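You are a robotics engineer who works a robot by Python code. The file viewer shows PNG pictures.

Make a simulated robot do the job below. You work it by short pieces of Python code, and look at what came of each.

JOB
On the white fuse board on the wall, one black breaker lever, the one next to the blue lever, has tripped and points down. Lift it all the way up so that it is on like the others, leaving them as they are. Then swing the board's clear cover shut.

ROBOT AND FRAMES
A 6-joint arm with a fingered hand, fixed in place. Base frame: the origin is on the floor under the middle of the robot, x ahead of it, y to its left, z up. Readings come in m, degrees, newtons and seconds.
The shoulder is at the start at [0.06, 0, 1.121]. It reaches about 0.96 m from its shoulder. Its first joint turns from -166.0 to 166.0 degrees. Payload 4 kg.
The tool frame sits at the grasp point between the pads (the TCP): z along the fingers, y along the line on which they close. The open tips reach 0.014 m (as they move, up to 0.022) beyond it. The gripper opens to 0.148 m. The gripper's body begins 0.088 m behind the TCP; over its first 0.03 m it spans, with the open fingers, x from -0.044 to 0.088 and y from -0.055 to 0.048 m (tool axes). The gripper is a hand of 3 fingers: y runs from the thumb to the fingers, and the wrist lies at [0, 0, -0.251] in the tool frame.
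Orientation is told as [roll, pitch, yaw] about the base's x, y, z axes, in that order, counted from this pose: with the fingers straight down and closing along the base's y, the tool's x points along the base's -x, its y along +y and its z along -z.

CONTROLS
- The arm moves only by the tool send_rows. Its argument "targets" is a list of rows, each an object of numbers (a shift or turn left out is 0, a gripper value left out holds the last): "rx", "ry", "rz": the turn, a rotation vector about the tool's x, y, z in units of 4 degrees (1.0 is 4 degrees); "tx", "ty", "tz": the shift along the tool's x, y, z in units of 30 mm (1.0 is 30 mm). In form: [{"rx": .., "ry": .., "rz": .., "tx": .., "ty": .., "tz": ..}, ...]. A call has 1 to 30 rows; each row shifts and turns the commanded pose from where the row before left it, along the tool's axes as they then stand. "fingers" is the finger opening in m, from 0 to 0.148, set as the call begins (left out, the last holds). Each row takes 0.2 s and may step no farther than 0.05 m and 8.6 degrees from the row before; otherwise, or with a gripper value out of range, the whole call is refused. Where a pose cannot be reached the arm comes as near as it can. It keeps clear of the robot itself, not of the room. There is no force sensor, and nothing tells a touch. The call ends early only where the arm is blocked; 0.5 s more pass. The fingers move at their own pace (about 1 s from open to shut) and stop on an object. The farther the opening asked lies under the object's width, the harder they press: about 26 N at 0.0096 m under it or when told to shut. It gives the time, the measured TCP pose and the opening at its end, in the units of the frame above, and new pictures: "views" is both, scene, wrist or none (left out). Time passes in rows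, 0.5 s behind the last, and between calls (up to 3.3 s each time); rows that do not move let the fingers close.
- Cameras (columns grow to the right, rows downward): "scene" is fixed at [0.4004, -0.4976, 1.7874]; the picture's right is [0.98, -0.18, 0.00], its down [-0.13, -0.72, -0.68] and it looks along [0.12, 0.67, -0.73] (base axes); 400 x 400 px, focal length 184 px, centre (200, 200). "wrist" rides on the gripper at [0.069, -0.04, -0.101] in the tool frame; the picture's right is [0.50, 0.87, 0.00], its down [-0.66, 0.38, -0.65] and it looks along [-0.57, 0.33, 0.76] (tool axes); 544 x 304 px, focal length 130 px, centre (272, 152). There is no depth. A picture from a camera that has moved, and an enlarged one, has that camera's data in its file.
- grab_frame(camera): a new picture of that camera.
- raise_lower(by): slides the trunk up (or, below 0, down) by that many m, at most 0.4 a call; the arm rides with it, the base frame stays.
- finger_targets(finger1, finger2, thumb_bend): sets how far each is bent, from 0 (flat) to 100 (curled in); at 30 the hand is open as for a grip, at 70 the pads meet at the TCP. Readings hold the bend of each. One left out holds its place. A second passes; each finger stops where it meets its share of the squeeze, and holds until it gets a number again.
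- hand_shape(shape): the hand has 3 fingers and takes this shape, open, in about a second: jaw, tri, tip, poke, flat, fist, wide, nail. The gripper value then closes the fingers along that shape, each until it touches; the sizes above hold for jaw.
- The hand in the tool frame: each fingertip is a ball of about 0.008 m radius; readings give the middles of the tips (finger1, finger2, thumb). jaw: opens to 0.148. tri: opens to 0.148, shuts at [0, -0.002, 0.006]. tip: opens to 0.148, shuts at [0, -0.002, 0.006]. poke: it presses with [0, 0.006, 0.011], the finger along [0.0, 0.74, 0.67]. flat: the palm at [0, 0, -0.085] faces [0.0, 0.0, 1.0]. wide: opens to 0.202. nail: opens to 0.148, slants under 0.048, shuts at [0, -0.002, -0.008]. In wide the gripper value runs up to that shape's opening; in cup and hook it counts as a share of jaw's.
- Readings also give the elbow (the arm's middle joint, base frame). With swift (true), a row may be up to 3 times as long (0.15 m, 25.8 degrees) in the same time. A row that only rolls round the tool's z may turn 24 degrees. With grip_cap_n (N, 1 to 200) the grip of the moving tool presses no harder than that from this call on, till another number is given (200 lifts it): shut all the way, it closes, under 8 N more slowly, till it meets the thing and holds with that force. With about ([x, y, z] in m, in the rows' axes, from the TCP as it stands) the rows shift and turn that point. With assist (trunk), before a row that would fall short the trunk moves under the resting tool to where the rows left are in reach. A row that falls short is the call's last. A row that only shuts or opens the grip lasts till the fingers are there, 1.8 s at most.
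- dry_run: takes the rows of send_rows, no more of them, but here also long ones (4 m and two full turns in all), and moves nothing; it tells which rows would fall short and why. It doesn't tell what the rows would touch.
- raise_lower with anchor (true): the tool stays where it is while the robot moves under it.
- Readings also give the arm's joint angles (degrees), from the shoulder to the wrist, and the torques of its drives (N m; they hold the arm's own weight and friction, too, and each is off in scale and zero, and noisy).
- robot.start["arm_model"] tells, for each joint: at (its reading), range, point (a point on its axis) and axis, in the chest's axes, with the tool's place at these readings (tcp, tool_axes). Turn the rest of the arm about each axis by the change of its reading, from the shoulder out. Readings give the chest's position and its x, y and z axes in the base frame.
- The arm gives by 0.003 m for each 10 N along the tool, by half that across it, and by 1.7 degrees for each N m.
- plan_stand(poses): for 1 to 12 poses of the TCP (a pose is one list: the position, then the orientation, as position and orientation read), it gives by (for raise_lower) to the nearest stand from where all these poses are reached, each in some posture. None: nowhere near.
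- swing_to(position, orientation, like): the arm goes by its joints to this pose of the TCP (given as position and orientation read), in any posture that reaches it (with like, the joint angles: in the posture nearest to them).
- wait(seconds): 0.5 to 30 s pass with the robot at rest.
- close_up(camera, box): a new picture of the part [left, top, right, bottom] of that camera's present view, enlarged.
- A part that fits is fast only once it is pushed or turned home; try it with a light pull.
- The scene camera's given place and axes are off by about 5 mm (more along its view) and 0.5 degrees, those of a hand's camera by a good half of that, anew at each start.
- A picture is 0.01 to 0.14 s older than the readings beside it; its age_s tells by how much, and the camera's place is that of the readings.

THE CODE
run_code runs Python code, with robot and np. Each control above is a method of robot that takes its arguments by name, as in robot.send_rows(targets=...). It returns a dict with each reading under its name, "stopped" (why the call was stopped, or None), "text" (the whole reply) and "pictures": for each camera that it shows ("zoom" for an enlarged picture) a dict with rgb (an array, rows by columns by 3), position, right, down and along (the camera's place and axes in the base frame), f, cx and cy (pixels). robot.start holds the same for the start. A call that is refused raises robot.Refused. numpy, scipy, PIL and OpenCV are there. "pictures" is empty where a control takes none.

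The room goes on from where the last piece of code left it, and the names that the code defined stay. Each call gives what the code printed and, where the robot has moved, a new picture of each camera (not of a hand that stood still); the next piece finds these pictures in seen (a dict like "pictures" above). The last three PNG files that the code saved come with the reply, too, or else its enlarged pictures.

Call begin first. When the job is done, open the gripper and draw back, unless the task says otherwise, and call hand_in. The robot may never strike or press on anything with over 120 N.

Request:
begin()

```text
The code runs in /workdir/runs/start0.
time: 0.0
position: [0.2595, 0.2194, 1.4347]
orientation: [0.0, 0.0, 0.0]
width: 0.1479
shape: jaw
bend: [30.0, 30.0, 30.0]
fingertips: [[0.071, 0.0412, 0.0055], [-0.0717, 0.041, 0.0063], [0.0002, -0.082, 0.006]]
joint angles: [-47.7, -0.7, 0.0, 64.7, -67.5, 156.6, -109.7]
joint torques: [0.1, -6.54, -1.14, -5.43, 0.0, 0.03, 0.05]
elbow: [0.0853, 0.0225, 1.5149]
trunk travel left (down, up): [-0.552, 0.038]
chest position: [-0.0001, 0.0009, 1.1218]
chest axes: [[1.0, -0.0002, 0.0001], [0.0002, 1.0, -0.0004], [-0.0001, 0.0004, 1.0]]
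at 0 s; pictures: scene, wrist
```

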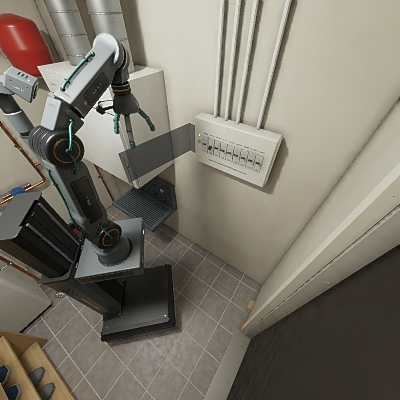

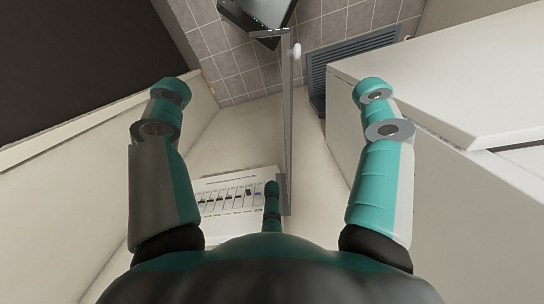

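```python
print(robot.start.keys())
for k,v in robot.start.items():
    if k not in('pictures','text'): print(k,v)
for c,p in robot.start['pictures'].items():
    print(c,{k:v for k,v in p.items() if k!='rgb'})
r=robot.close_up(camera='scene',box=[180,100,300,200])
r2=robot.close_up(camera='scene',box=[100,80,300,240])
r3=robot.close_up(camera='wrist',box=[180,150,310,240])
```

```text
dict_keys(['stopped', 'text', 'time', 'position', 'orientation', 'width', 'shape', 'bend', 'fingertips', 'joint angles', 'joint torques', 'elbow', 'trunk travel left (down, up)', 'chest position', 'chest axes', 'pictures', 'arm_model'])
stopped None
time 0.0
position [0.2595, 0.2194, 1.4347]
orientation [0.0, 0.0, 0.0]
width 0.1479
shape jaw
bend [30.0, 30.0, 30.0]
fingertips [[0.071, 0.0412, 0.0055], [-0.0717, 0.041, 0.0063], [0.0002, -0.082, 0.006]]
joint angles [-47.7, -0.7, 0.0, 64.7, -67.5, 156.6, -109.7]
joint torques [0.1, -6.54, -1.14, -5.43, 0.0, 0.03, 0.05]
elbow [0.0853, 0.0225, 1.5149]
trunk travel left (down, up) [-0.552, 0.038]
chest position [-0.0001, 0.0009, 1.1218]
chest axes [[1.0, -0.0002, 0.0001], [0.0002, 1.0, -0.0004], [-0.0001, 0.0004, 1.0]]
arm_model {'at': [-47.71, -0.72, 0.0, 64.74, -67.46, 156.56, -109.75], 'range': [[-164.0, 164.0], [-84.0, 118.0], [0.0, 0.0], [2.0, 147.0], [-164.0, 164.0], [-164.0, 164.0], [-172.0, 172.0]], 'point': [[0.0601, -0.0003, -0.1669], [0.0601, -0.0004, -0.0009], [0.0591, -0.0015, 0.1168], [0.0822, 0.0236, 0.3917], [0.1314, 0.0778, 0.4693], [0.2597, 0.2187, 0.5622], [0.2597, 0.2188, 0.4922]], 'axis': [[-0.0001, 0.0004, -1.0], [-0.7397, 0.6729, 0.0003], [0.0, 0.0, 0.0], [-0.7397, 0.6729, 0.0003], [0.605, 0.6648, 0.4383], [0.2928, 0.8153, -0.4996], [0.0, 0.0008, -1.0]], 'slides': [False, False, False, False, False, False, False], 'tcp':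 [0.2597, 0.2189, 0.3115], 'tool_axes': [[-1.0, 0.0003, 0.0], [0.0003, 1.0, 0.0007], [0.0, 0.0008, -1.0]]}
scene {'position': array([ 0.4004, -0.4976,  1.7874]), 'right': array([ 0.9838, -0.1793,  0.    ]), 'down': array([-0.1313, -0.7207, -0.6807]), 'along': array([ 0.122 ,  0.6697, -0.7325]), 'f': 183.6, 'cx': 200.0, 'cy': 200.0, 'age_s': 0.1}
wrist {'position': array([0.1912, 0.1792, 1.5351]), 'right': array([-0.5   ,  0.8661,  0.    ]), 'down': array([0.6547, 0.3779, 0.6547]), 'along': array([ 0.5669,  0.3274, -0.7559]), 'f': 130.5, 'cx': 272.0, 'cy': 152.0, 'age_s': 0.093}
at 0 s; pictures: 002_zoom.png, 003_zoom.png, 004_zoom.png
```

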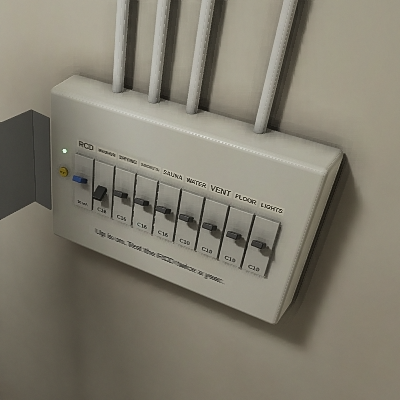

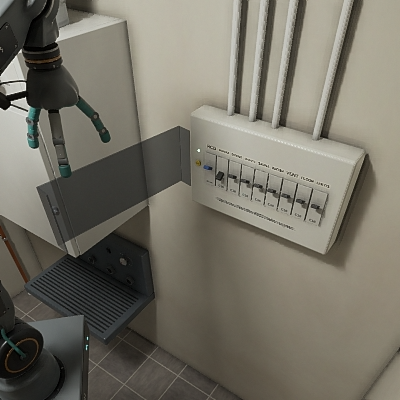

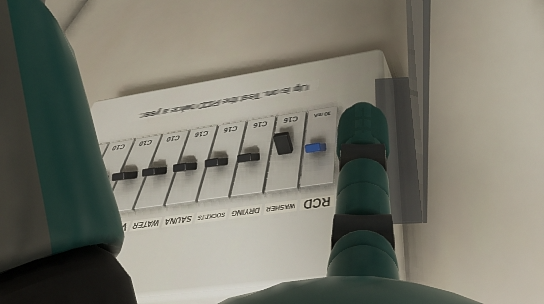

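```python
from PIL import Image
from scipy.spatial.transform import Rotation as Rot
np.set_printoptions(precision=4,suppress=True)
def ray(p,u,v):
    d=np.array(p['along'])+np.array(p['right'])*(u-p['cx'])/p['f']+np.array(p['down'])*(v-p['cy'])/p['f']
    return np.array(p['position']),d/np.linalg.norm(d)
def tri(*obs):
    A=np.zeros((3,3));b=np.zeros(3);rs=[ray(*o) for o in obs]
    for o,d in rs:
        M=np.eye(3)-np.outer(d,d);A+=M;b+=M@o
    X=np.linalg.solve(A,b)
    return X,[round(float(np.linalg.norm(np.cross(X-o,d))),4) for o,d in rs]
def proj(p,X):
    d=np.array(X)-p['position'];z=d@p['along']
    return np.array([p['cx']+p['f']*(d@p['right'])/z,p['cy']+p['f']*(d@p['down'])/z])
S1=r['pictures']['zoom'];S2=r2['pictures']['zoom'];W1=r3['pictures']['zoom']
for p in (S1,S2,W1): print({k:v for k,v in p.items() if k!='rgb'},p['rgb'].shape)
print('blue',tri((S1,80,180),(W1,316,147)))
print('trip',tri((S1,100,193),(W1,283,143)))
print('l3',tri((S1,121,195),(W1,248,157)))
print('l4',tri((S1,142,203),(W1,216,162)))
print('l5',tri((S1,164,211),(W1,184,167)))
print('l6',tri((S1,187,219),(W1,154,171)))
print('l7',tri((S1,210,227),(W1,124,175)))
print('corner BL',tri((S1,53,233),(W1,381,52)))
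W0=robot.start['pictures']['wrist'];S0=robot.start['pictures']['scene']
print('knob',tri((S2,55,212),(W0,296,51)))
a=robot.close_up(camera='wrist',box=[230,10,330,80])
b=robot.close_up(camera='scene',box=[110,115,210,195])
```

```text
{'position': array([ 0.4004, -0.4976,  1.7874]), 'right': array([ 0.9838, -0.1793,  0.    ]), 'down': array([-0.1313, -0.7207, -0.6807]), 'along': array([ 0.122 ,  0.6697, -0.7325]), 'f': 612.0, 'cx': 66.7, 'cy': 366.7, 'age_s': 0.1} (400, 400, 3)
{'position': array([ 0.4004, -0.4976,  1.7874]), 'right': array([ 0.9838, -0.1793,  0.    ]), 'down': array([-0.1313, -0.7207, -0.6807]), 'along': array([ 0.122 ,  0.6697, -0.7325]), 'f': 367.2, 'cx': 200.0, 'cy': 280.0, 'age_s': 0.1} (400, 400, 3)
{'position': array([0.1912, 0.1792, 1.5351]), 'right': array([-0.5   ,  0.8661,  0.    ]), 'down': array([0.6547, 0.3779, 0.6547]), 'along': array([ 0.5669,  0.3274, -0.7559]), 'f': 440.9, 'cx': 363.2, 'cy': 6.8, 'age_s': 0.093} (304, 544, 3)
blue (array([0.5738, 0.3438, 1.2855]), [0.0031, 0.0031])
trip (array([0.5997, 0.3163, 1.2759]), [0.0035, 0.0035])
l3 (array([0.6257, 0.2886, 1.2867]), [0.003, 0.003])
l4 (array([0.6511, 0.2618, 1.2872]), [0.0026, 0.0026])
l5 (array([0.6767, 0.2344, 1.2881]), [0.0025, 0.0025])
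l6 (array([0.7029, 0.2083, 1.288 ]), [0.0029, 0.0029])
l7 (array([0.7275, 0.1814, 1.289 ]), [0.0034, 0.0034])
corner BL (array([0.5389, 0.4067, 1.1491]), [0.0031, 0.0031])
knob (array([0.193 , 0.2196, 1.288 ]), [0.0084, 0.0084])
at 0 s; pictures: 005_zoom.png, 006_zoom.png
```

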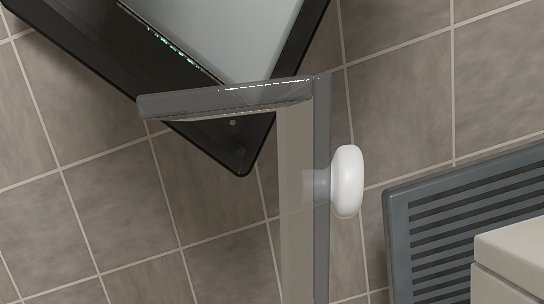

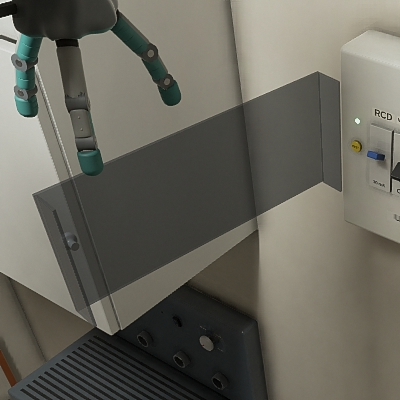

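```python
W2=a['pictures']['zoom'];S3=b['pictures']['zoom']
def save(p,name,scale=2):
    im=Image.fromarray(np.array(p['rgb']).astype('uint8'));im=im.resize((im.width*scale,im.height*scale),Image.LANCZOS);im.save(name)
print('knob',tri((S3,71,241),(W2,347,181)))
print('hinge outer top',tri((S3,320,71),(W1,427,222)))
print('hinge outer bot',tri((S3,324,181),(W1,408,78)))
print('flange bot at board',tri((S3,343,191),(W1,376,79)))
print('free top',tri((S3,33,193),(W2,328,72)))
save(S3,'s3.png');save(W2,'w2.png');save(W0,'w0.png')
```

```text
knob (array([0.1937, 0.2216, 1.2902]), [0.0093, 0.0093])
hinge outer top (array([0.5175, 0.4351, 1.362 ]), [0.0018, 0.0018])
hinge outer bot (array([0.5142, 0.4269, 1.203 ]), [0.0044, 0.0044])
flange bot at board (array([0.5366, 0.3968, 1.2019]), [0.0052, 0.0052])
free top (array([0.1826, 0.1932, 1.3729]), [0.0082, 0.0082])
at 0 s; pictures: s3.png, w2.png, w0.png
```

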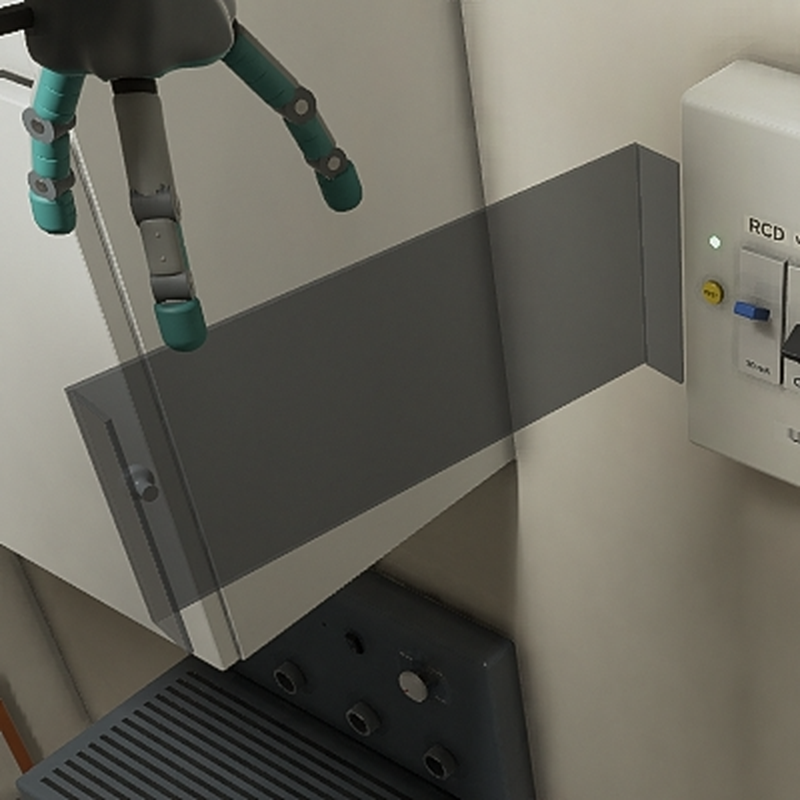

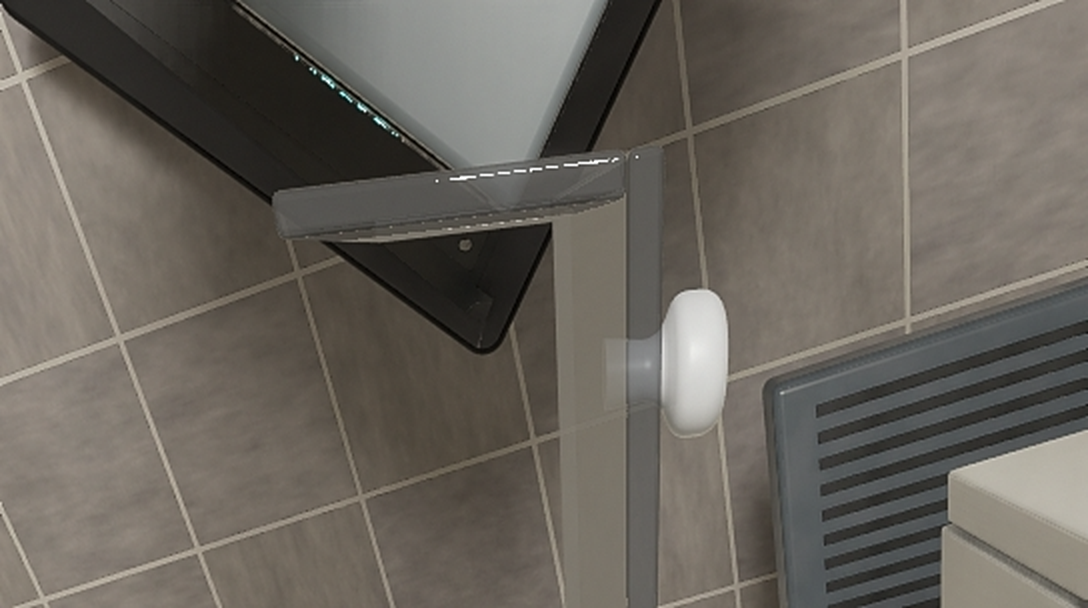

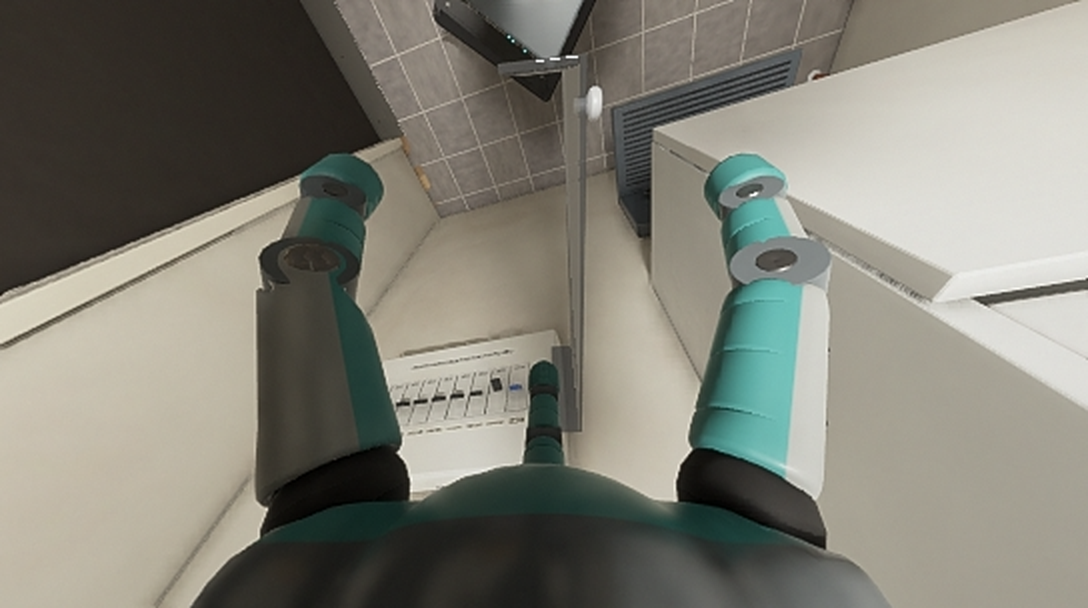

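```python
R0=np.diag([-1.,1,-1])
def o2R(o): return Rot.from_euler('xyz',o,degrees=True).as_matrix()@R0
def R2o(R): return Rot.from_matrix(R@R0.T).as_euler('xyz',degrees=True)
last=dict(robot.start)
def upd(r,show=True):
    global last
    last=r
    if show:
        print('t',r['time'],'pos',r['position'],'ori',r['orientation'],'stopped',r['stopped'],'\n  q',r['joint angles'],'tau',r['joint torques'],'elbow',r['elbow'])
    return r
def cur(): return np.array(last['position']),o2R(last['orientation'])
def rows_path(way,start=None,step=0.03,astep=6):
    p,R=start if start is not None else cur()
    rows=[]
    for p1,R1 in way:
        p1=np.array(p1,float)
        rv=Rot.from_matrix(R.T@R1).as_rotvec()
        n=max(1,int(np.ceil(max(np.linalg.norm(p1-p)/step,np.degrees(np.linalg.norm(rv))/astep)-1e-6)))
        dp=(p1-p)/n;dr=rv/n
        for i in range(n):
            t=R.T@dp/0.03;w=np.degrees(dr)/4
            rows.append(dict(tx=float(t[0]),ty=float(t[1]),tz=float(t[2]),rx=float(w[0]),ry=float(w[1]),rz=float(w[2])))
            R=R@Rot.from_rotvec(dr).as_matrix()
        p=p1
    return rows
def go(way,step=0.03,astep=6,start=None,**kw):
    rows=rows_path(way,start,step,astep)
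    for i in range(0,len(rows),30):
        r=upd(robot.send_rows(targets=rows[i:i+30],**kw))
        if r['stopped']: print(r['text']);break
    return r
def dry(way,start=None):
    rows=rows_path(way,start,0.05,8.5)
    if len(rows)>30: rows=rows_path(way,start,0.1,20)
    r=robot.dry_run(targets=rows);print(r['text']);return r
ang=np.radians(43.4)
N=np.array([np.cos(ang),np.sin(ang),0]);U=np.array([np.sin(ang),-np.cos(ang),0]);Z=np.array([0,0,1.])
O=np.array([0.5997,0.3163,0])
def B(u,n,z): return O+u*U+n*N+z*Z
def toB(X): X=np.array(X)-O; return np.array([X@U,X@N,X[2]])
def Ryz(y,z):
    z=np.array(z,float);z/=np.linalg.norm(z);y=np.array(y,float);y-=z*(y@z);y/=np.linalg.norm(y)
    return np.column_stack([np.cross(y,z),y,z])
for nm,X in dict(hinge=[0.5366,0.3968,1.2],ho=[0.516,0.432,1.2],free=[0.183,0.195,1.37],l7=[0.7275,0.1814,1.289],blue=[0.5738,0.3438,1.2855],tcp=last['position'],sh=[0.06,0,1.12]).items(): print(nm,toB(X))
r=upd(robot.hand_shape(shape='poke'));print(r['text'])
p,R=cur()
for y in (Z,-Z,U,-U):
    R1=Ryz(y,N)
    print('---',y,R2o(R1))
    dry([(B(0.08,-0.28,1.46),R),(B(0.08,-0.15,1.33),R1),(B(0,-0.0,1.27),R1)])
```

```text
hinge [-0.1018  0.0095  1.2   ]
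ho [-0.1416  0.0187  1.2   ]
free [-0.1982 -0.3861  1.37  ]
l7 [0.1858 0.0002 1.289 ]
blue [-0.0378  0.0001  1.2855]
tcp [-0.1633 -0.3138  1.4347]
sh [-0.141  -0.6095  1.12  ]
t 1.6 pos [0.2591, 0.2199, 1.4332] ori [0.0, 0.0, 0.0] stopped None 
  q [-47.8, -0.7, 0.0, 64.7, -67.4, 156.5, -109.6] tau [-0.04, -6.52, -1.08, -5.41, 0.02, -0.02, 0.07] elbow [0.0853, 0.0225, 1.5149]
time: 1.6
position: [0.2591, 0.2199, 1.4332]
orientation: [0.0, 0.0, 0.0]
width: 0.0002
shape: poke
bend: [78.0, 78.0, 92.0]
fingertips: [[0.0148, 0.0093, -0.0294], [-0.0146, 0.0097, -0.0302], [0.0003, 0.0032, 0.0053]]
joint angles: [-47.8, -0.7, 0.0, 64.7, -67.4, 156.5, -109.6]
joint torques: [-0.04, -6.52, -1.08, -5.41, 0.02, -0.02, 0.07]
elbow: [0.0853, 0.0225, 1.5149]
trunk travel left (down, up): [-0.552, 0.038]
chest position: [-0.0001, 0.0009, 1.1218]
chest axes: [[1.0, 0.0, 0.0001], [0.0, 1.0, -0.0004], [-0.0001, 0.0004, 1.0]]
--- [0. 0. 1.] [ 90.    0.  -46.6]
would fall short: row 2, 3, 4, 5, 18, 19, 20, 21 (row 2: joint 5 at its end (1 is at the shoulder); short by 0.013 m and 0.0 degrees; another posture of the arm reaches the last pose; with assist the robot looks for a place from which the rows are in reach)
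fingertips at the last pose, as now bent (base frame): [[0.568, 0.306, 1.28], [0.588, 0.285, 1.28], [0.604, 0.319, 1.275]]
--- [-0. -0. -1.] [-90.    0.  133.4]
would fall short: row 2, 3, 4, 5, 20, 21, 22, 23 (row 2: joint 5 at its end (1 is at the shoulder); short by 0.013 m and 0.0 degrees; another posture of the arm reaches the last pose; with assist the robot looks for a place from which the rows are in reach)
fingertips at the last pose, as now bent (base frame): [[0.589, 0.284, 1.262], [0.568, 0.306, 1.262], [0.604, 0.319, 1.267]]
solution.py:74: UserWarning: Gimbal lock detected. Setting third angle to zero since it is not possible to uniquely determine all angles.
--- [ 0.6871 -0.7266  0.    ] [136.6  90.    0. ]
would fall short: row 2, 3, 4, 5 (row 2: joint 5 at its end (1 is at the shoulder); short by 0.013 m and 0.0 degrees; another posture of the arm reaches the last pose; with assist the robot looks for a place from which the rows are in reach)
fingertips at the last pose, as now bent (base frame): [[0.584, 0.289, 1.286], [0.584, 0.289, 1.256], [0.606, 0.316, 1.271]]
--- [-0.6871  0.7266 -0.    ] [ 43.4 -90.    0. ]
would fall short: row 2, 3, 4, 5, 15, 16, 17, 18, 19, 20, 21 (row 2: joint 5 at its end (1 is at the shoulder); short by 0.013 m and 0.0 degrees; another posture of the arm reaches the last pose; with assist the robot looks for a place from which the rows are in reach)
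fingertips at the last pose, as now bent (base frame): [[0.572, 0.302, 1.256], [0.572, 0.302, 1.286], [0.601, 0.322, 1.271]]
at 2 s; pictures: scene, wrist
```

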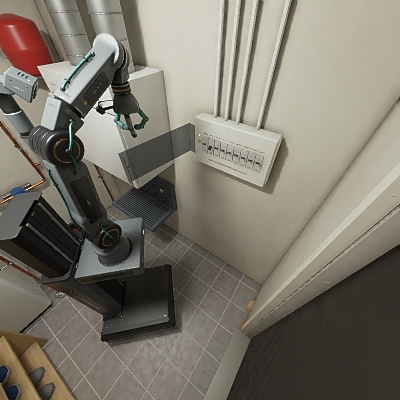

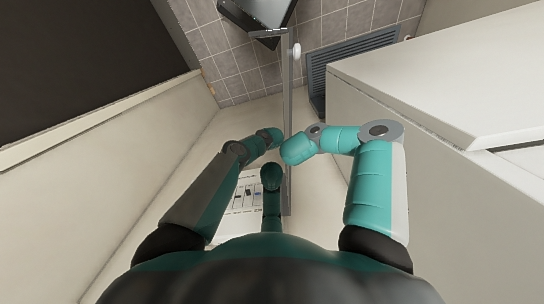

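```python
import warnings;warnings.filterwarnings('ignore')
from scipy.optimize import least_squares
M=robot.start['arm_model']
q_at=np.array(M['at']);PT=np.array(M['point']);AX=np.array(M['axis']);RG=np.array(M['range'])
T0p=np.array(M['tcp']);T0R=np.array(M['tool_axes']).T
IDX=[0,1,3,4,5,6]
def fk(q,chest=None):
    c=np.array(last['chest position']) if chest is None else np.array(chest)
    R=np.eye(3);t=np.zeros(3);pts=[]
    for i in range(7):
        pts.append(R@PT[i]+t+c)
        if i==2: continue
        Ri=Rot.from_rotvec(AX[i]/np.linalg.norm(AX[i])*np.radians(q[i]-q_at[i])).as_matrix()
        t=t+R@(PT[i]-Ri@PT[i]);R=R@Ri
    return R@T0p+t+c,R@T0R,pts
def ik(p,R,q0,chest=None):
    def f(x):
        q=np.zeros(7);q[IDX]=x
        pp,RR,_=fk(q,chest)
        return np.r_[pp-p,0.2*Rot.from_matrix(RR@R.T).as_rotvec()]
    s=least_squares(f,np.array(q0,float)[IDX],method='lm')
    q=np.zeros(7);q[IDX]=s.x
    return q,np.linalg.norm(s.fun)
def allik(p,R,chest=None,n=25):
    rng=np.random.default_rng(0);sol=[]
    for k in range(n):
        q0=np.array([-30,10,0,90,0,0,0.]);q0[4:]=rng.uniform(-170,170,3)
        q,e=ik(p,R,q0,chest);q=(q+180)%360-180
        if e<1e-4 and not any(np.abs(q-s).max()<1 for s in sol): sol.append(q)
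    return sol
print(fk(last['joint angles'])[:2])
def Rtool(roll,pitch=0,yaw=0):
    # roll 0: tool y up ; pitch>0: fingers point upward ; yaw>0: fingers turned to the left
    R=Ryz(Z,N)@Rot.from_euler('z',roll,degrees=True).as_matrix()
    return Rot.from_rotvec(Z*np.radians(yaw)).as_matrix()@Rot.from_rotvec(U*np.radians(pitch)).as_matrix()@R
for roll in (0,90,180,-90):
    for pitch in (0,-25):
        R1=Rtool(roll,pitch)
        print(roll,pitch,'y',R1[:,1],'cam',toB(B(0,0,0)+R1@[0.069,-0.04,-0.101]))
        for s in allik(B(0,0,1.27),R1,n=10): print('   ',s.round(0),toB(fk(s)[2][3]))
```

```text
(array([0.2594, 0.2203, 1.4334]), array([[-1.    ,  0.0004,  0.0004],
       [ 0.0004,  1.    ,  0.0014],
       [-0.0004,  0.0013, -1.    ]]))
0 0 y [0. 0. 1.] cam [-0.069 -0.101 -0.04 ]
    [-22.  18.   0. 122. -11. -62.  34.] [-0.0845 -0.4653  1.4832]
    [ -22.   18.    0.  122.  136.   62. -179.] [-0.0844 -0.4653  1.4832]
0 -25 y [0.3071 0.2904 0.9063] cam [-0.069  -0.1084  0.0064]
    [ -23.   12.    0.  108.   94.   21. -114.] [-0.1004 -0.4991  1.497 ]
    [-23.  12.   0. 108. -75. -21.  77.] [-0.1005 -0.4991  1.497 ]
90 0 y [ 0.6871 -0.7266  0.    ] cam [-0.04  -0.101  0.069]
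    [-22.  18.   0. 122. -11. -62. 124.] [-0.0844 -0.4653  1.4832]
    [-22.  18.   0. 122. 136.  62. -89.] [-0.0844 -0.4653  1.4832]
90 -25 y [ 0.6871 -0.7266  0.    ] cam [-0.04   -0.0624  0.1052]
    [-23.  12.   0. 108. -75. -21. 167.] [-0.1004 -0.4991  1.4969]
    [-23.  12.   0. 108.  94.  21. -24.] [-0.1004 -0.4991  1.4969]
180 0 y [ 0. -0. -1.] cam [ 0.069 -0.101  0.04 ]
    [ -22.   18.    0.  122.  -11.  -62. -146.] [-0.0844 -0.4653  1.4832]
    [-22.  18.   0. 122. 136.  62.   1.] [-0.0844 -0.4653  1.4832]
180 -25 y [-0.3071 -0.2904 -0.9063] cam [ 0.069  -0.0746  0.0789]
    [ -23.   12.    0.  108.  -75.  -21. -103.] [-0.1005 -0.4991  1.497 ]
    [-23.  12.   0. 108.  94.  21.  66.] [-0.1004 -0.4991  1.497 ]
    [ 157. -104.    0.  108.  125.  166.  105.] [-0.0063 -0.2436  1.0623]
    [ -23.   93.    0.  -83. -112. -134.   46.] [-0.0062 -0.2438  1.0623]
-90 0 y [-0.6871  0.7266  0.    ] cam [ 0.04  -0.101 -0.069]
    [-22.  18.   0. 122. -11. -62. -56.] [-0.0845 -0.4653  1.4832]
    [-22.  18.   0. 122. 136.  62.  91.] [-0.0845 -0.4653  1.4832]
-90 -25 y [-0.6871  0.7266  0.    ] cam [ 0.04   -0.1207 -0.0199]
    [-23.  12.   0. 108.  94.  21. 156.] [-0.1004 -0.4991  1.497 ]
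    [-23.  12.   0. 108. -75. -21. -13.] [-0.1005 -0.4991  1.497 ]
at 2 s; pictures: none, as the robot has not moved
```

```python
def sim(q0,q1,n=10):
    for s in np.linspace(0,1,n+1):
        q=np.array(q0)*(1-s)+np.array(q1)*s
        p,R,pts=fk(q)
        print(round(s,2),'tcp',toB(p).round(3),'wr',toB(pts[5]).round(3),'el',toB(pts[3]).round(3),'cam',toB(p+R@[0.069,-0.04,-0.101]).round(3))
q0=np.array(last['joint angles'])
# first: turn about the base axis to the right
qa=q0.copy();qa[0]=5
pa,Ra,_=fk(qa);print(pa,R2o(Ra),toB(pa))
pb=B(0.12,-0.13,1.42);Rb=Rtool(0,0,-10)
for s in allik(pb,Rb,n=10): print(s.round(0))
qb,e=ik(pb,Rb,[-10,0,0,122,-11,-62,34]);print(qb,e)
sim(q0,qa,4);sim(qa,qb)
```

```text
[ 0.3557 -0.0254  1.4333] [  0.0629  -0.0064 -52.8209] [ 0.0807 -0.4121  1.4333]
[  -0.   -3.    0.  117.  110.   47. -142.]
[ -0.  -3.   0. 117. -45. -47.  63.]
[ -0.2537  -2.7457   0.     117.1006 -45.4921 -46.8774  62.5907] 2.571801407323368e-16
0.0 tcp [-0.164 -0.313  1.433] wr [-0.164 -0.314  1.684] el [-0.144 -0.576  1.513] cam [-0.182 -0.391  1.534]
0.25 tcp [-0.096 -0.316  1.433] wr [-0.096 -0.316  1.684] el [-0.136 -0.577  1.513] cam [-0.131 -0.387  1.534]
0.5 tcp [-0.03  -0.334  1.433] wr [-0.03  -0.334  1.684] el [-0.129 -0.579  1.513] cam [-0.081 -0.395  1.534]
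0.75 tcp [ 0.03  -0.367  1.433] wr [ 0.03  -0.367  1.684] el [-0.122 -0.582  1.513] cam [-0.034 -0.415  1.534]
1.0 tcp [ 0.081 -0.412  1.433] wr [ 0.081 -0.412  1.684] el [-0.117 -0.587  1.513] cam [ 0.008 -0.444  1.534]
0.0 tcp [ 0.081 -0.412  1.433] wr [ 0.081 -0.412  1.684] el [-0.117 -0.587  1.513] cam [ 0.008 -0.444  1.534]
0.1 tcp [ 0.138 -0.435  1.417] wr [ 0.088 -0.402  1.66 ] el [-0.118 -0.588  1.514] cam [ 0.044 -0.448  1.503]
0.2 tcp [ 0.196 -0.439  1.411] wr [ 0.094 -0.393  1.635] el [-0.119 -0.589  1.514] cam [ 0.084 -0.444  1.474]
0.3 tcp [ 0.248 -0.423  1.413] wr [ 0.098 -0.385  1.61 ] el [-0.12  -0.59   1.514] cam [ 0.124 -0.428  1.448]
0.4 tcp [ 0.288 -0.389  1.417] wr [ 0.1   -0.379  1.583] el [-0.122 -0.59   1.514] cam [ 0.16  -0.401  1.426]
0.5 tcp [ 0.31  -0.341  1.422] wr [ 0.1   -0.374  1.556] el [-0.123 -0.591  1.514] cam [ 0.183 -0.363  1.409]
0.6 tcp [ 0.311 -0.286  1.426] wr [ 0.099 -0.371  1.529] el [-0.124 -0.592  1.514] cam [ 0.19  -0.318  1.396]
0.7 tcp [ 0.29  -0.23   1.427] wr [ 0.096 -0.37   1.501] el [-0.125 -0.593  1.514] cam [ 0.176 -0.273  1.387]
0.8 tcp [ 0.249 -0.182  1.426] wr [ 0.091 -0.37   1.474] el [-0.126 -0.594  1.514] cam [ 0.141 -0.237  1.382]
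0.9 tcp [ 0.19  -0.147  1.424] wr [ 0.084 -0.373  1.447] el [-0.127 -0.595  1.514] cam [ 0.092 -0.217  1.38 ]
1.0 tcp [ 0.12 -0.13  1.42] wr [ 0.076 -0.377  1.42 ] el [-0.128 -0.596  1.514] cam [ 0.035 -0.217  1.38 ]
at 2 s; pictures: none, as the robot has not moved
```

```python
r=upd(robot.swing_to(position=[float(x) for x in pa+[0,0,0.01]],orientation=[float(x) for x in R2o(Ra)],like=[float(x) for x in qa]))
r=upd(robot.swing_to(position=[float(x) for x in pb],orientation=[float(x) for x in R2o(Rb)],like=[float(x) for x in qb]))
print(r['text'])
```

```text
t 4.0 pos [0.3557, -0.0256, 1.4439] ori [-0.1, 0.1, -52.8] stopped None 
  q [5.0, 0.3, 0.0, 61.5, -74.8, 164.6, -117.1] tau [0.57, -7.35, -1.03, -5.04, 0.05, 0.02, 0.05] elbow [0.1027, -0.0026, 1.5123]
t 9.4 pos [0.5878, 0.1399, 1.4198] ori [89.9, 0.3, -56.7] stopped None 
  q [-0.3, -2.8, 0.0, 117.2, -45.3, -46.7, 62.5] tau [0.61, -7.86, -1.09, -6.98, 0.43, -0.43, 0.1] elbow [0.0813, -0.0015, 1.5159]
time: 9.4
position: [0.5878, 0.1399, 1.4198]
orientation: [89.9, 0.3, -56.7]
width: 0.0002
shape: poke
bend: [78.0, 78.0, 89.0]
fingertips: [[0.0169, 0.0094, -0.0322], [-0.0158, 0.0091, -0.0313], [0.0003, 0.0, 0.005]]
joint angles: [-0.3, -2.8, 0.0, 117.2, -45.3, -46.7, 62.5]
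joint torques: [0.61, -7.86, -1.09, -6.98, 0.43, -0.43, 0.1]
elbow: [0.0813, -0.0015, 1.5159]
trunk travel left (down, up): [-0.552, 0.038]
chest position: [0.0, 0.0007, 1.1218]
chest axes: [[1.0, 0.0, 0.0], [0.0, 1.0, -0.0002], [0.0, 0.0002, 1.0]]
at 9 s; pictures: scene, wrist
```

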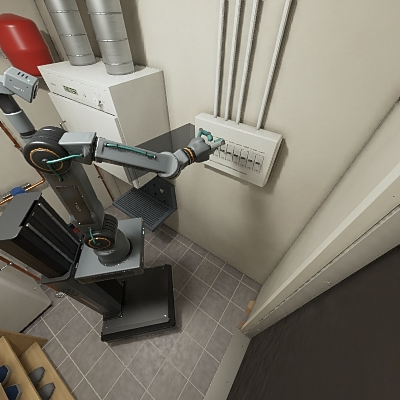

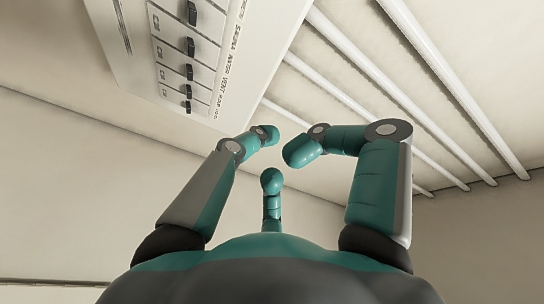

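```python
R1=Rtool(0,0,0)
way=[(B(0.04,-0.09,1.28),R1)]
print(ik(*way[0],last['joint angles']))
d=dry(way)
if 'would fall short' not in d['text']:
    r=go(way)
    WA=robot.grab_frame(camera='wrist')['pictures']['wrist']
    save(WA,'wa.png')
    print(proj(WA,B(0,0,1.276)))
```

```text
(array([ -9.3996,   9.4131,   0.    , 132.3258, -21.5454, -69.4477,
        42.8957]), np.float64(4.352444561815275e-16))
every row is in reach
fingertips at the last pose, as now bent (base frame): [[0.527, 0.215, 1.289], [0.55, 0.191, 1.289], [0.567, 0.229, 1.28]]
t 11.2 pos [0.5593, 0.2242, 1.2773] ori [90.1, -0.2, -46.7] stopped None 
  q [-9.2, 9.4, 0.0, 133.1, -21.2, -70.4, 42.6] tau [0.46, -9.71, -1.11, -5.74, 0.3, -0.62, 0.1] elbow [0.1593, 0.0149, 1.5058]
[285.1647  81.8176]
at 11 s; pictures: scene, wrist, wa.png
```

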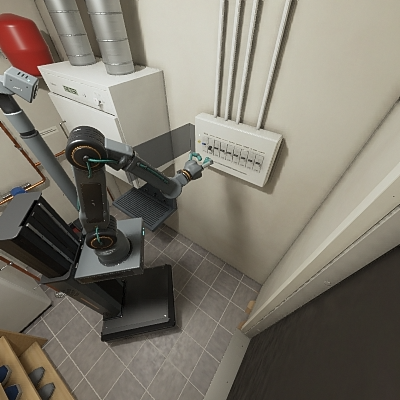

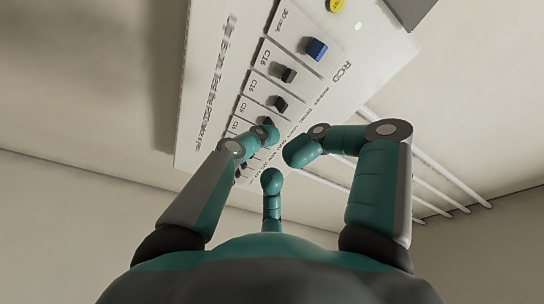

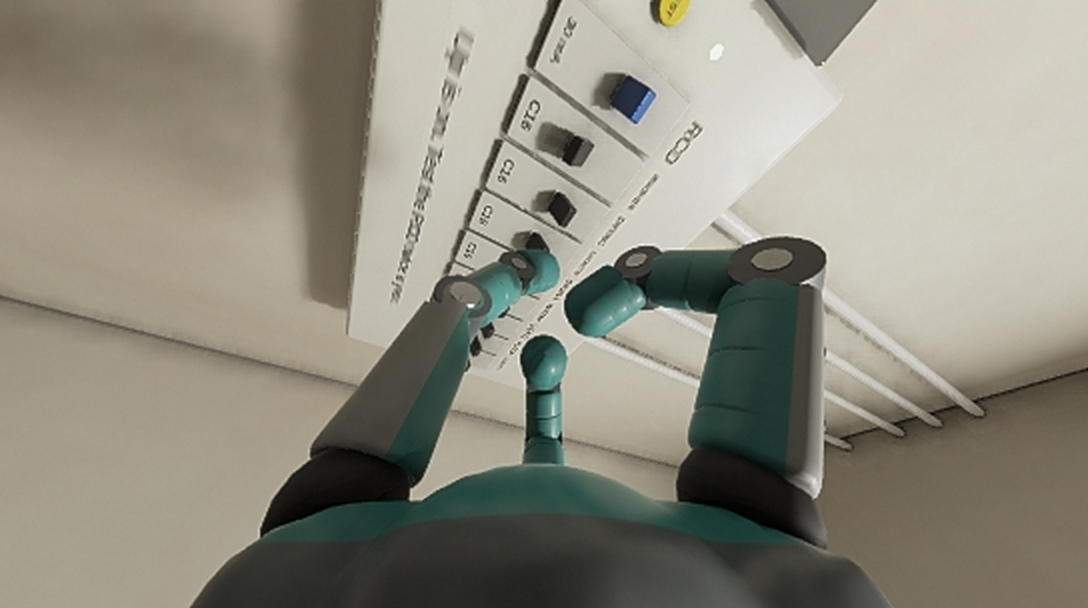

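```python
import cv2
def zoom_at(cam,X,half=40,name=None,scale=2):
    p=robot.grab_frame(camera=cam)['pictures'][cam]
    H,W=p['rgb'].shape[:2]
    u,v=proj(p,X);hw=half*W/H
    u=min(max(u,hw),W-hw);v=min(max(v,half),H-half)
    z=robot.close_up(camera=cam,box=[int(round(u-hw)),int(round(v-half)),int(round(u+hw)),int(round(v+half))])['pictures']['zoom']
    if name: save(z,name,scale)
    return z
r=upd(robot.wait(seconds=0.5))
print(toB(r['position']))
ZA=zoom_at('wrist',B(0,0,1.28),45,'za.png')
go([(B(0.04,-0.09,1.36),R1)]);r=upd(robot.wait(seconds=0.5));print(toB(r['position']))
ZB=zoom_at('wrist',B(0,0,1.28),45,'zb.png')
go([(B(0.0,-0.05,1.27),R1)]);r=upd(robot.wait(seconds=0.5));print(toB(r['position']))
ZC=zoom_at('wrist',B(0,0,1.28),50,'zc.png')
```

```text
t 11.7 pos [0.5594, 0.2237, 1.2773] ori [90.0, -0.2, -46.7] stopped None 
  q [-9.1, 9.4, 0.0, 133.0, -21.4, -70.4, 42.7] tau [0.11, -10.42, -1.09, -5.64, 0.31, -0.51, 0.08] elbow [0.1593, 0.0149, 1.5058]
[ 0.0396 -0.0929  1.2773]
t 12.9 pos [0.5627, 0.2268, 1.3618] ori [90.0, -0.1, -46.7] stopped None 
  q [-9.7, 1.9, 0.0, 123.8, -34.2, -55.5, 52.4] tau [0.06, -8.49, -1.12, -6.95, 0.39, -0.38, 0.08] elbow [0.1104, 0.0055, 1.514]
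t 13.4 pos [0.5628, 0.2268, 1.3619] ori [90.0, -0.2, -46.7] stopped None 
  q [-9.7, 1.9, 0.0, 123.8, -34.1, -55.6, 52.3] tau [0.23, -8.32, -1.05, -6.61, 0.51, -0.52, 0.04] elbow [0.1104, 0.0055, 1.514]
[ 0.0397 -0.0883  1.3619]
t 14.8 pos [0.5658, 0.2818, 1.2708] ori [90.2, -0.2, -46.7] stopped None 
  q [-18.6, 12.7, 0.0, 130.3, -11.8, -66.9, 35.7] tau [0.07, -10.81, -1.04, -5.57, 0.22, -0.7, 0.07] elbow [0.1781, 0.039, 1.4936]
t 15.3 pos [0.5658, 0.2818, 1.2708] ori [90.1, -0.2, -46.5] stopped None 
  q [-18.5, 12.7, 0.0, 130.3, -11.9, -66.9, 35.7] tau [0.35, -11.63, -1.0, -5.73, 0.2, -0.57, 0.11] elbow [0.1751, 0.037, 1.4958]
[ 0.0018 -0.0483  1.2708]
at 15 s; pictures: scene, wrist, za.png, zb.png, zc.png
```

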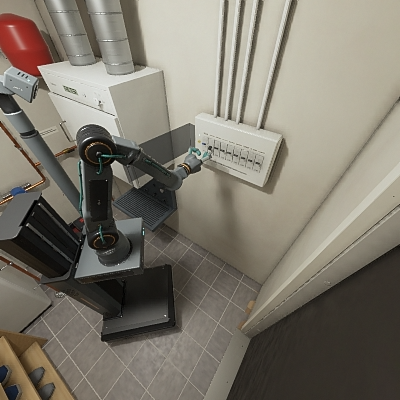

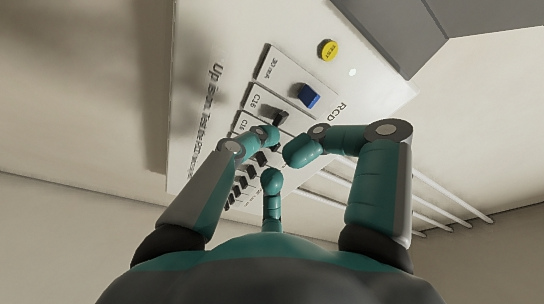

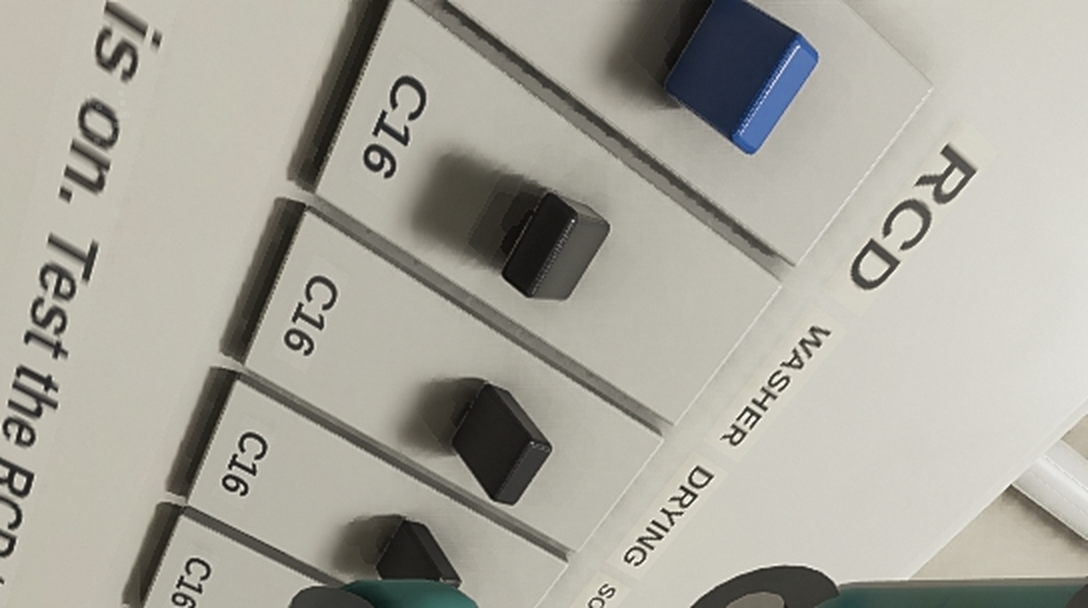

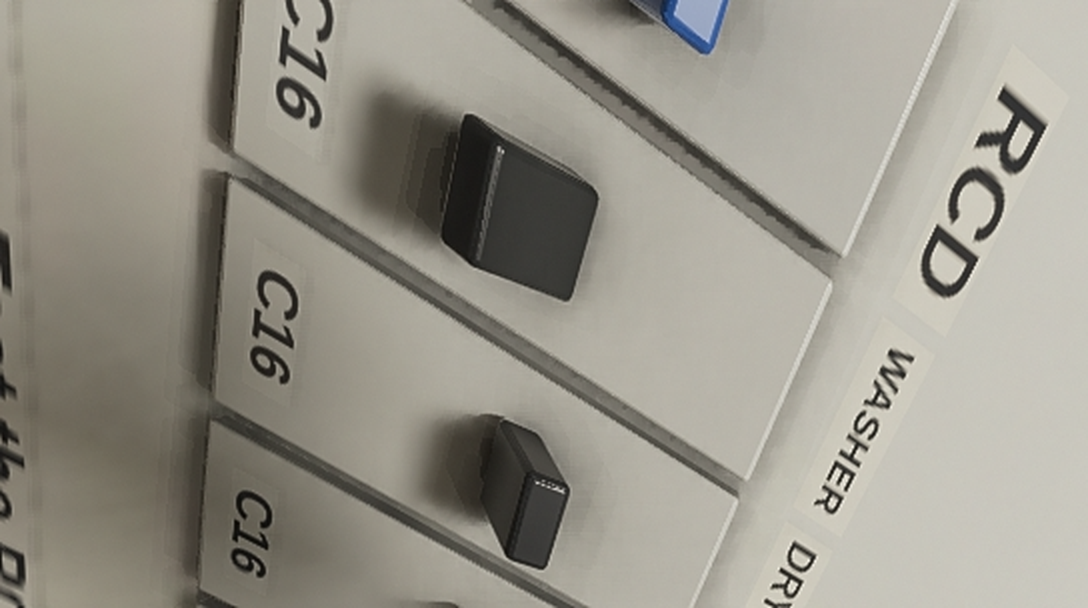

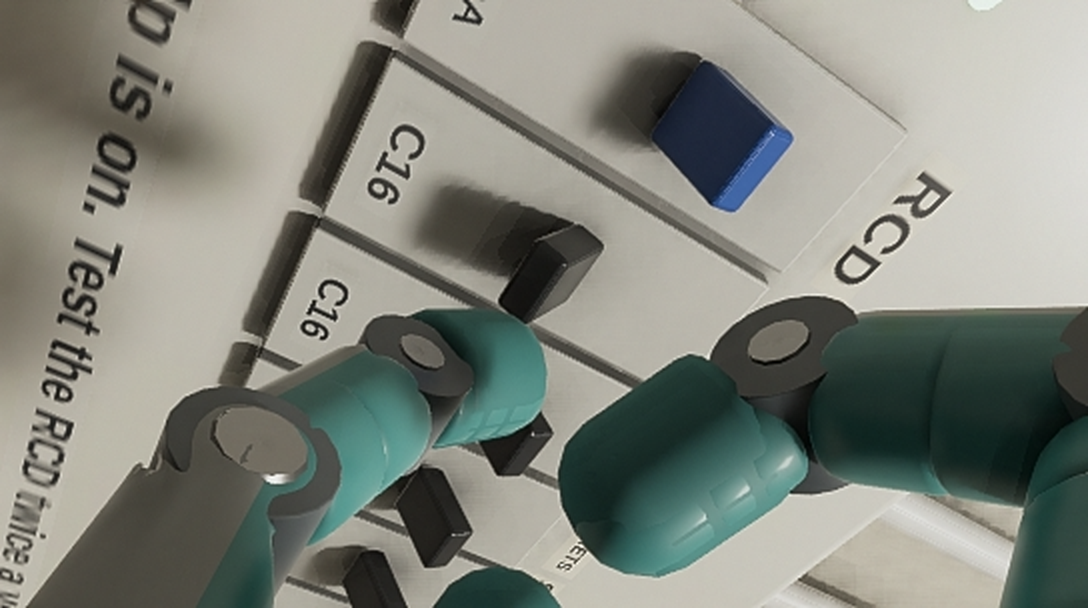

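```python
def T(name,*obs):
    X,e=tri(*[(p,u/2,v/2) for p,u,v in obs]);print(name,toB(X),e);return X
T('mod2 top right',(ZA,675,424),(ZB,747,479))
T('mod2 top left',(ZA,782,287),(ZB,832,284),(ZC,768,290))
T('mod2 bot right',(ZA,315,188),(ZB,232,151),(ZC,325,205))
T('mod2 bot left',(ZA,398,-3),(ZC,397,50))
T('mod1 top right',(ZA,795,265),(ZB,846,254),(ZC,781,272))
T('mod3 top left',(ZA,663,437),(ZB,739,494))
T('mod3 bot left',(ZA,307,205),(ZB,229,176),(ZC,320,218))
T('mod3 bot right',(ZA,245,360),(ZB,214,406),(ZC,262,338))
T('trip tip upper left',(ZA,577,213),(ZB,503,143),(ZC,566,262))
T('trip tip upper right',(ZA,530,298),(ZB,476,266),(ZC,528,323))
T('trip tip lower left',(ZA,550,192),(ZB,466,113),(ZC,536,243))
T('trip tip lower right',(ZA,502,278),(ZB,442,240),(ZC,499,303))
T('trip root upper left',(ZA,611,225),(ZB,599,190),(ZC,604,247))
T('trip root upper right',(ZA,568,299),(ZB,571,301))
T('l3 tip upper left',(ZA,551,449),(ZB,570,487),(ZC,552,434))
T('l3 tip upper right',(ZA,514,505),(ZB,547,569),(ZC,520,475))
T('l3 tip lower left',(ZA,531,441),(ZB,529,473),(ZC,531,428))
T('l3 tip lower right',(ZA,494,498),(ZB,506,555),(ZC,499,473))
T('l3 root lower left',(ZA,483,382),(ZB,497,418))
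T('blue tip upper right',(ZA,752,155),(ZB,709,54),(ZC,733,212))
print(last['fingertips'])
```

```text
mod2 top right [0.0065 0.0042 1.3202] [0.0006, 0.0006]
mod2 top left [-0.0259  0.0024  1.3201] [0.0008, 0.0005, 0.0004]
mod2 bot right [0.0067 0.0057 1.2311] [0.0008, 0.0014, 0.0007]
mod2 bot left [-0.0267  0.0066  1.2318] [0.0, 0.0]
mod1 top right [-0.0302  0.0036  1.3201] [0.0008, 0.0004, 0.0005]
mod3 top left [0.01   0.0048 1.32  ] [0.0003, 0.0003]
mod3 bot left [0.0099 0.0058 1.231 ] [0.0007, 0.0015, 0.0009]
mod3 bot right [0.0446 0.0084 1.2308] [0.0015, 0.002, 0.0006]
trip tip upper left [-0.0165 -0.0164  1.2731] [0.001, 0.0008, 0.0003]
trip tip upper right [-0.0017 -0.0162  1.2736] [0.0005, 0.0008, 0.0003]
trip tip lower left [-0.0166 -0.0147  1.2673] [0.0011, 0.0006, 0.0007]
trip tip lower right [-0.0015 -0.0134  1.2676] [0.0005, 0.0006, 0.0001]
trip root upper left [-0.0174 -0.0005  1.2831] [0.0008, 0.0005, 0.0005]
trip root upper right [-0.0025  0.0009  1.2837] [0.0008, 0.0008]
l3 tip upper left [ 0.0204 -0.0127  1.2941] [0.0004, 0.0002, 0.0003]
l3 tip upper right [ 0.0352 -0.0115  1.2946] [0.0005, 0.0004, 0.0001]
l3 tip lower left [ 0.0205 -0.0153  1.2883] [0.0007, 0.0009, 0.0005]
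l3 tip lower right [ 0.0347 -0.0155  1.2885] [0.0006, 0.0009, 0.0003]
l3 root lower left [0.0198 0.0012 1.2774] [0.0007, 0.0007]
blue tip upper right [-0.0385 -0.0143  1.2942] [0.0008, 0.0006, 0.0002]
[[0.0169, 0.0094, -0.0322], [-0.0158, 0.0091, -0.0313], [0.0003, 0.0, 0.005]]
at 15 s; pictures: none, as the robot has not moved
```

```python
from PIL import ImageDraw
def tips():
    p,R=cur();return [p+R@np.array(t) for t in last['fingertips']]
def overlay(z,name,pts,scale=2,rad=0.008):
    im=Image.fromarray(np.array(z['rgb']).astype('uint8'));im=im.resize((im.width*scale,im.height*scale),Image.LANCZOS);d=ImageDraw.Draw(im)
    for X,rr,col in pts:
        u,v=proj(z,X)*scale;r_=max(2,rr*z['f']*scale/((X-z['position'])@z['along']))
        d.ellipse([u-r_,v-r_,u+r_,v+r_],outline=col)
    im.save(name)
LU=-0.009
tp=tips()
pts=[(t,0.008,'red') for t in tp]+[(B(LU,-0.015,1.2704),0.001,'yellow'),(B(LU+0.0365,-0.014,1.2914),0.001,'yellow'),(B(LU-0.038,-0.014,1.2914),0.001,'yellow')]
SC=zoom_at('scene',B(0,-0.04,1.28),22);overlay(SC,'sc.png',pts)
ZD=zoom_at('wrist',tp[0],65);overlay(ZD,'zd.png',pts)
```

```text
at 15 s; pictures: sc.png, zd.png
```

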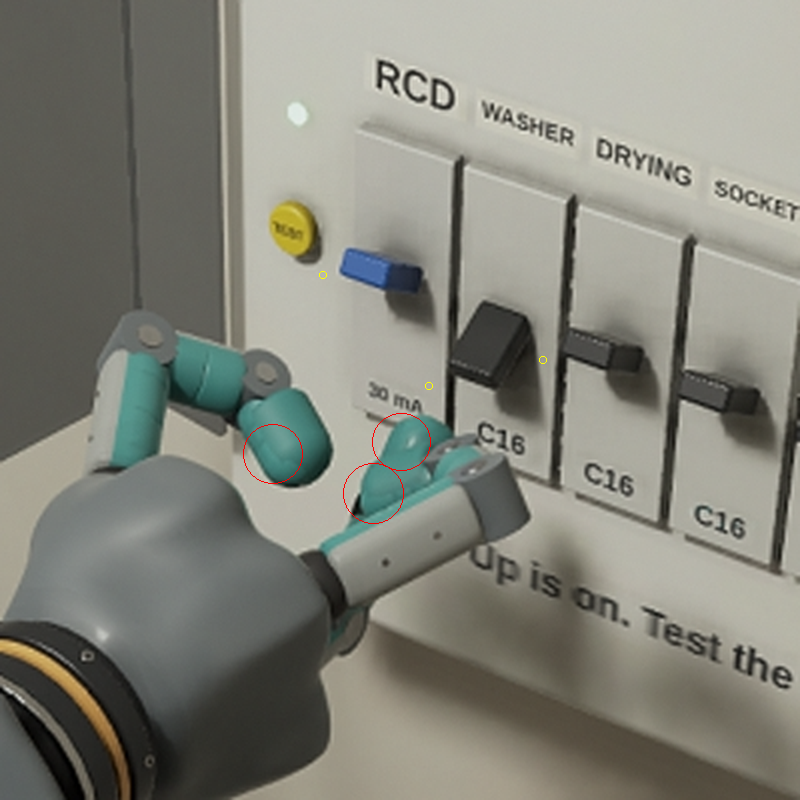

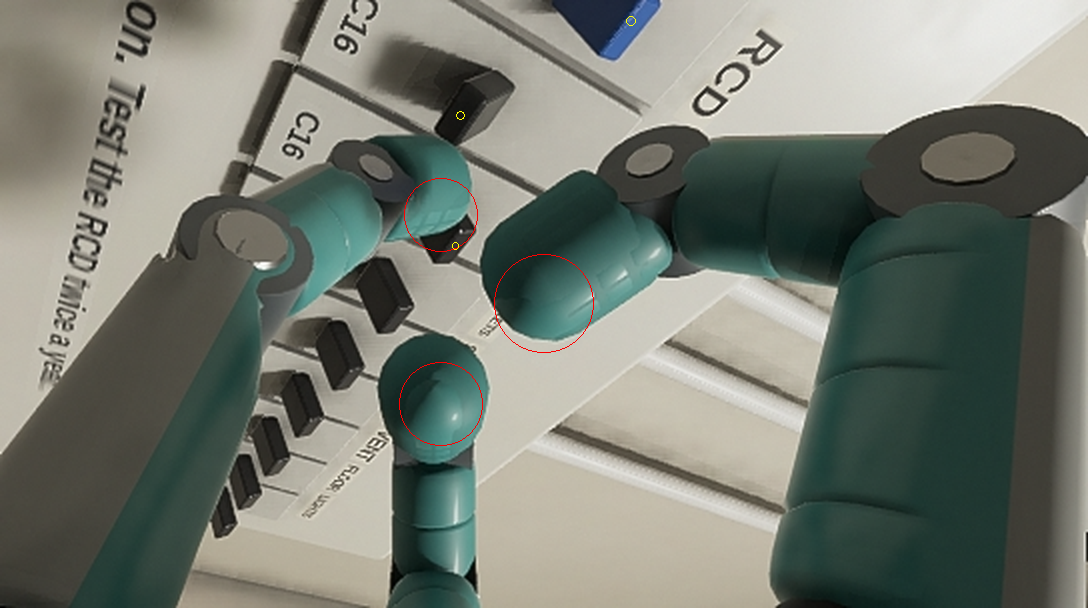

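```python
TH=np.array([0.0003,0.001,0.005])
R2=Rtool(0,10,0)
def thumb_pose(u,n,z,R=None):
    R=R2 if R is None else R
    return (B(u,n,z)-R@TH,R)
def look(tag,half_s=22,half_w=55):
    tp=tips();print('thumb',toB(tp[2]),'bend',last['bend'],last['fingertips'][2])
    pts=[(tp[2],0.008,'red')]
    s=zoom_at('scene',B(0,-0.015,1.275),half_s);overlay(s,tag+'_s.png',pts)
    w=zoom_at('wrist',tp[2],half_w);overlay(w,tag+'_w.png',pts)
    return s,w
way=[thumb_pose(-0.007,-0.035,1.250)]
print(ik(*way[0],last['joint angles']))
d=dry(way)
if 'would fall short' not in d['text']:
    go(way,step=0.01,astep=3);upd(robot.wait(seconds=0.5))
    SE,ZE=look('e')
```

```text
(array([-20.7444,  22.0065,   0.    , 132.6546,   4.1756, -91.3834,
        36.8678]), np.float64(3.652603626957806e-16))
every row is in reach
fingertips at the last pose, as now bent (base frame): [[0.529, 0.283, 1.251], [0.552, 0.26, 1.251], [0.569, 0.298, 1.249]]
t 16.6 pos [0.5657, 0.2937, 1.2488] ori [99.6, 0.1, -46.5] stopped None 
  q [-20.7, 21.9, 0.0, 132.8, 3.9, -91.1, 37.0] tau [0.54, -13.07, -0.97, -4.35, 0.22, -0.62, 0.04] elbow [0.2278, 0.063, 1.4716]
t 17.1 pos [0.5657, 0.2936, 1.2489] ori [99.7, 0.1, -46.5] stopped None 
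  q [-20.7, 21.9, 0.0, 132.8, 3.9, -91.2, 37.0] tau [0.11, -13.24, -1.14, -4.63, 0.17, -0.58, 0.06] elbow [0.2327, 0.0623, 1.4692]
thumb [-0.0072 -0.0354  1.2497] bend [78.0, 78.0, 89.0] [0.0003, 0.0, 0.005]
at 17 s; pictures: scene, wrist, e_s.png, e_w.png
```

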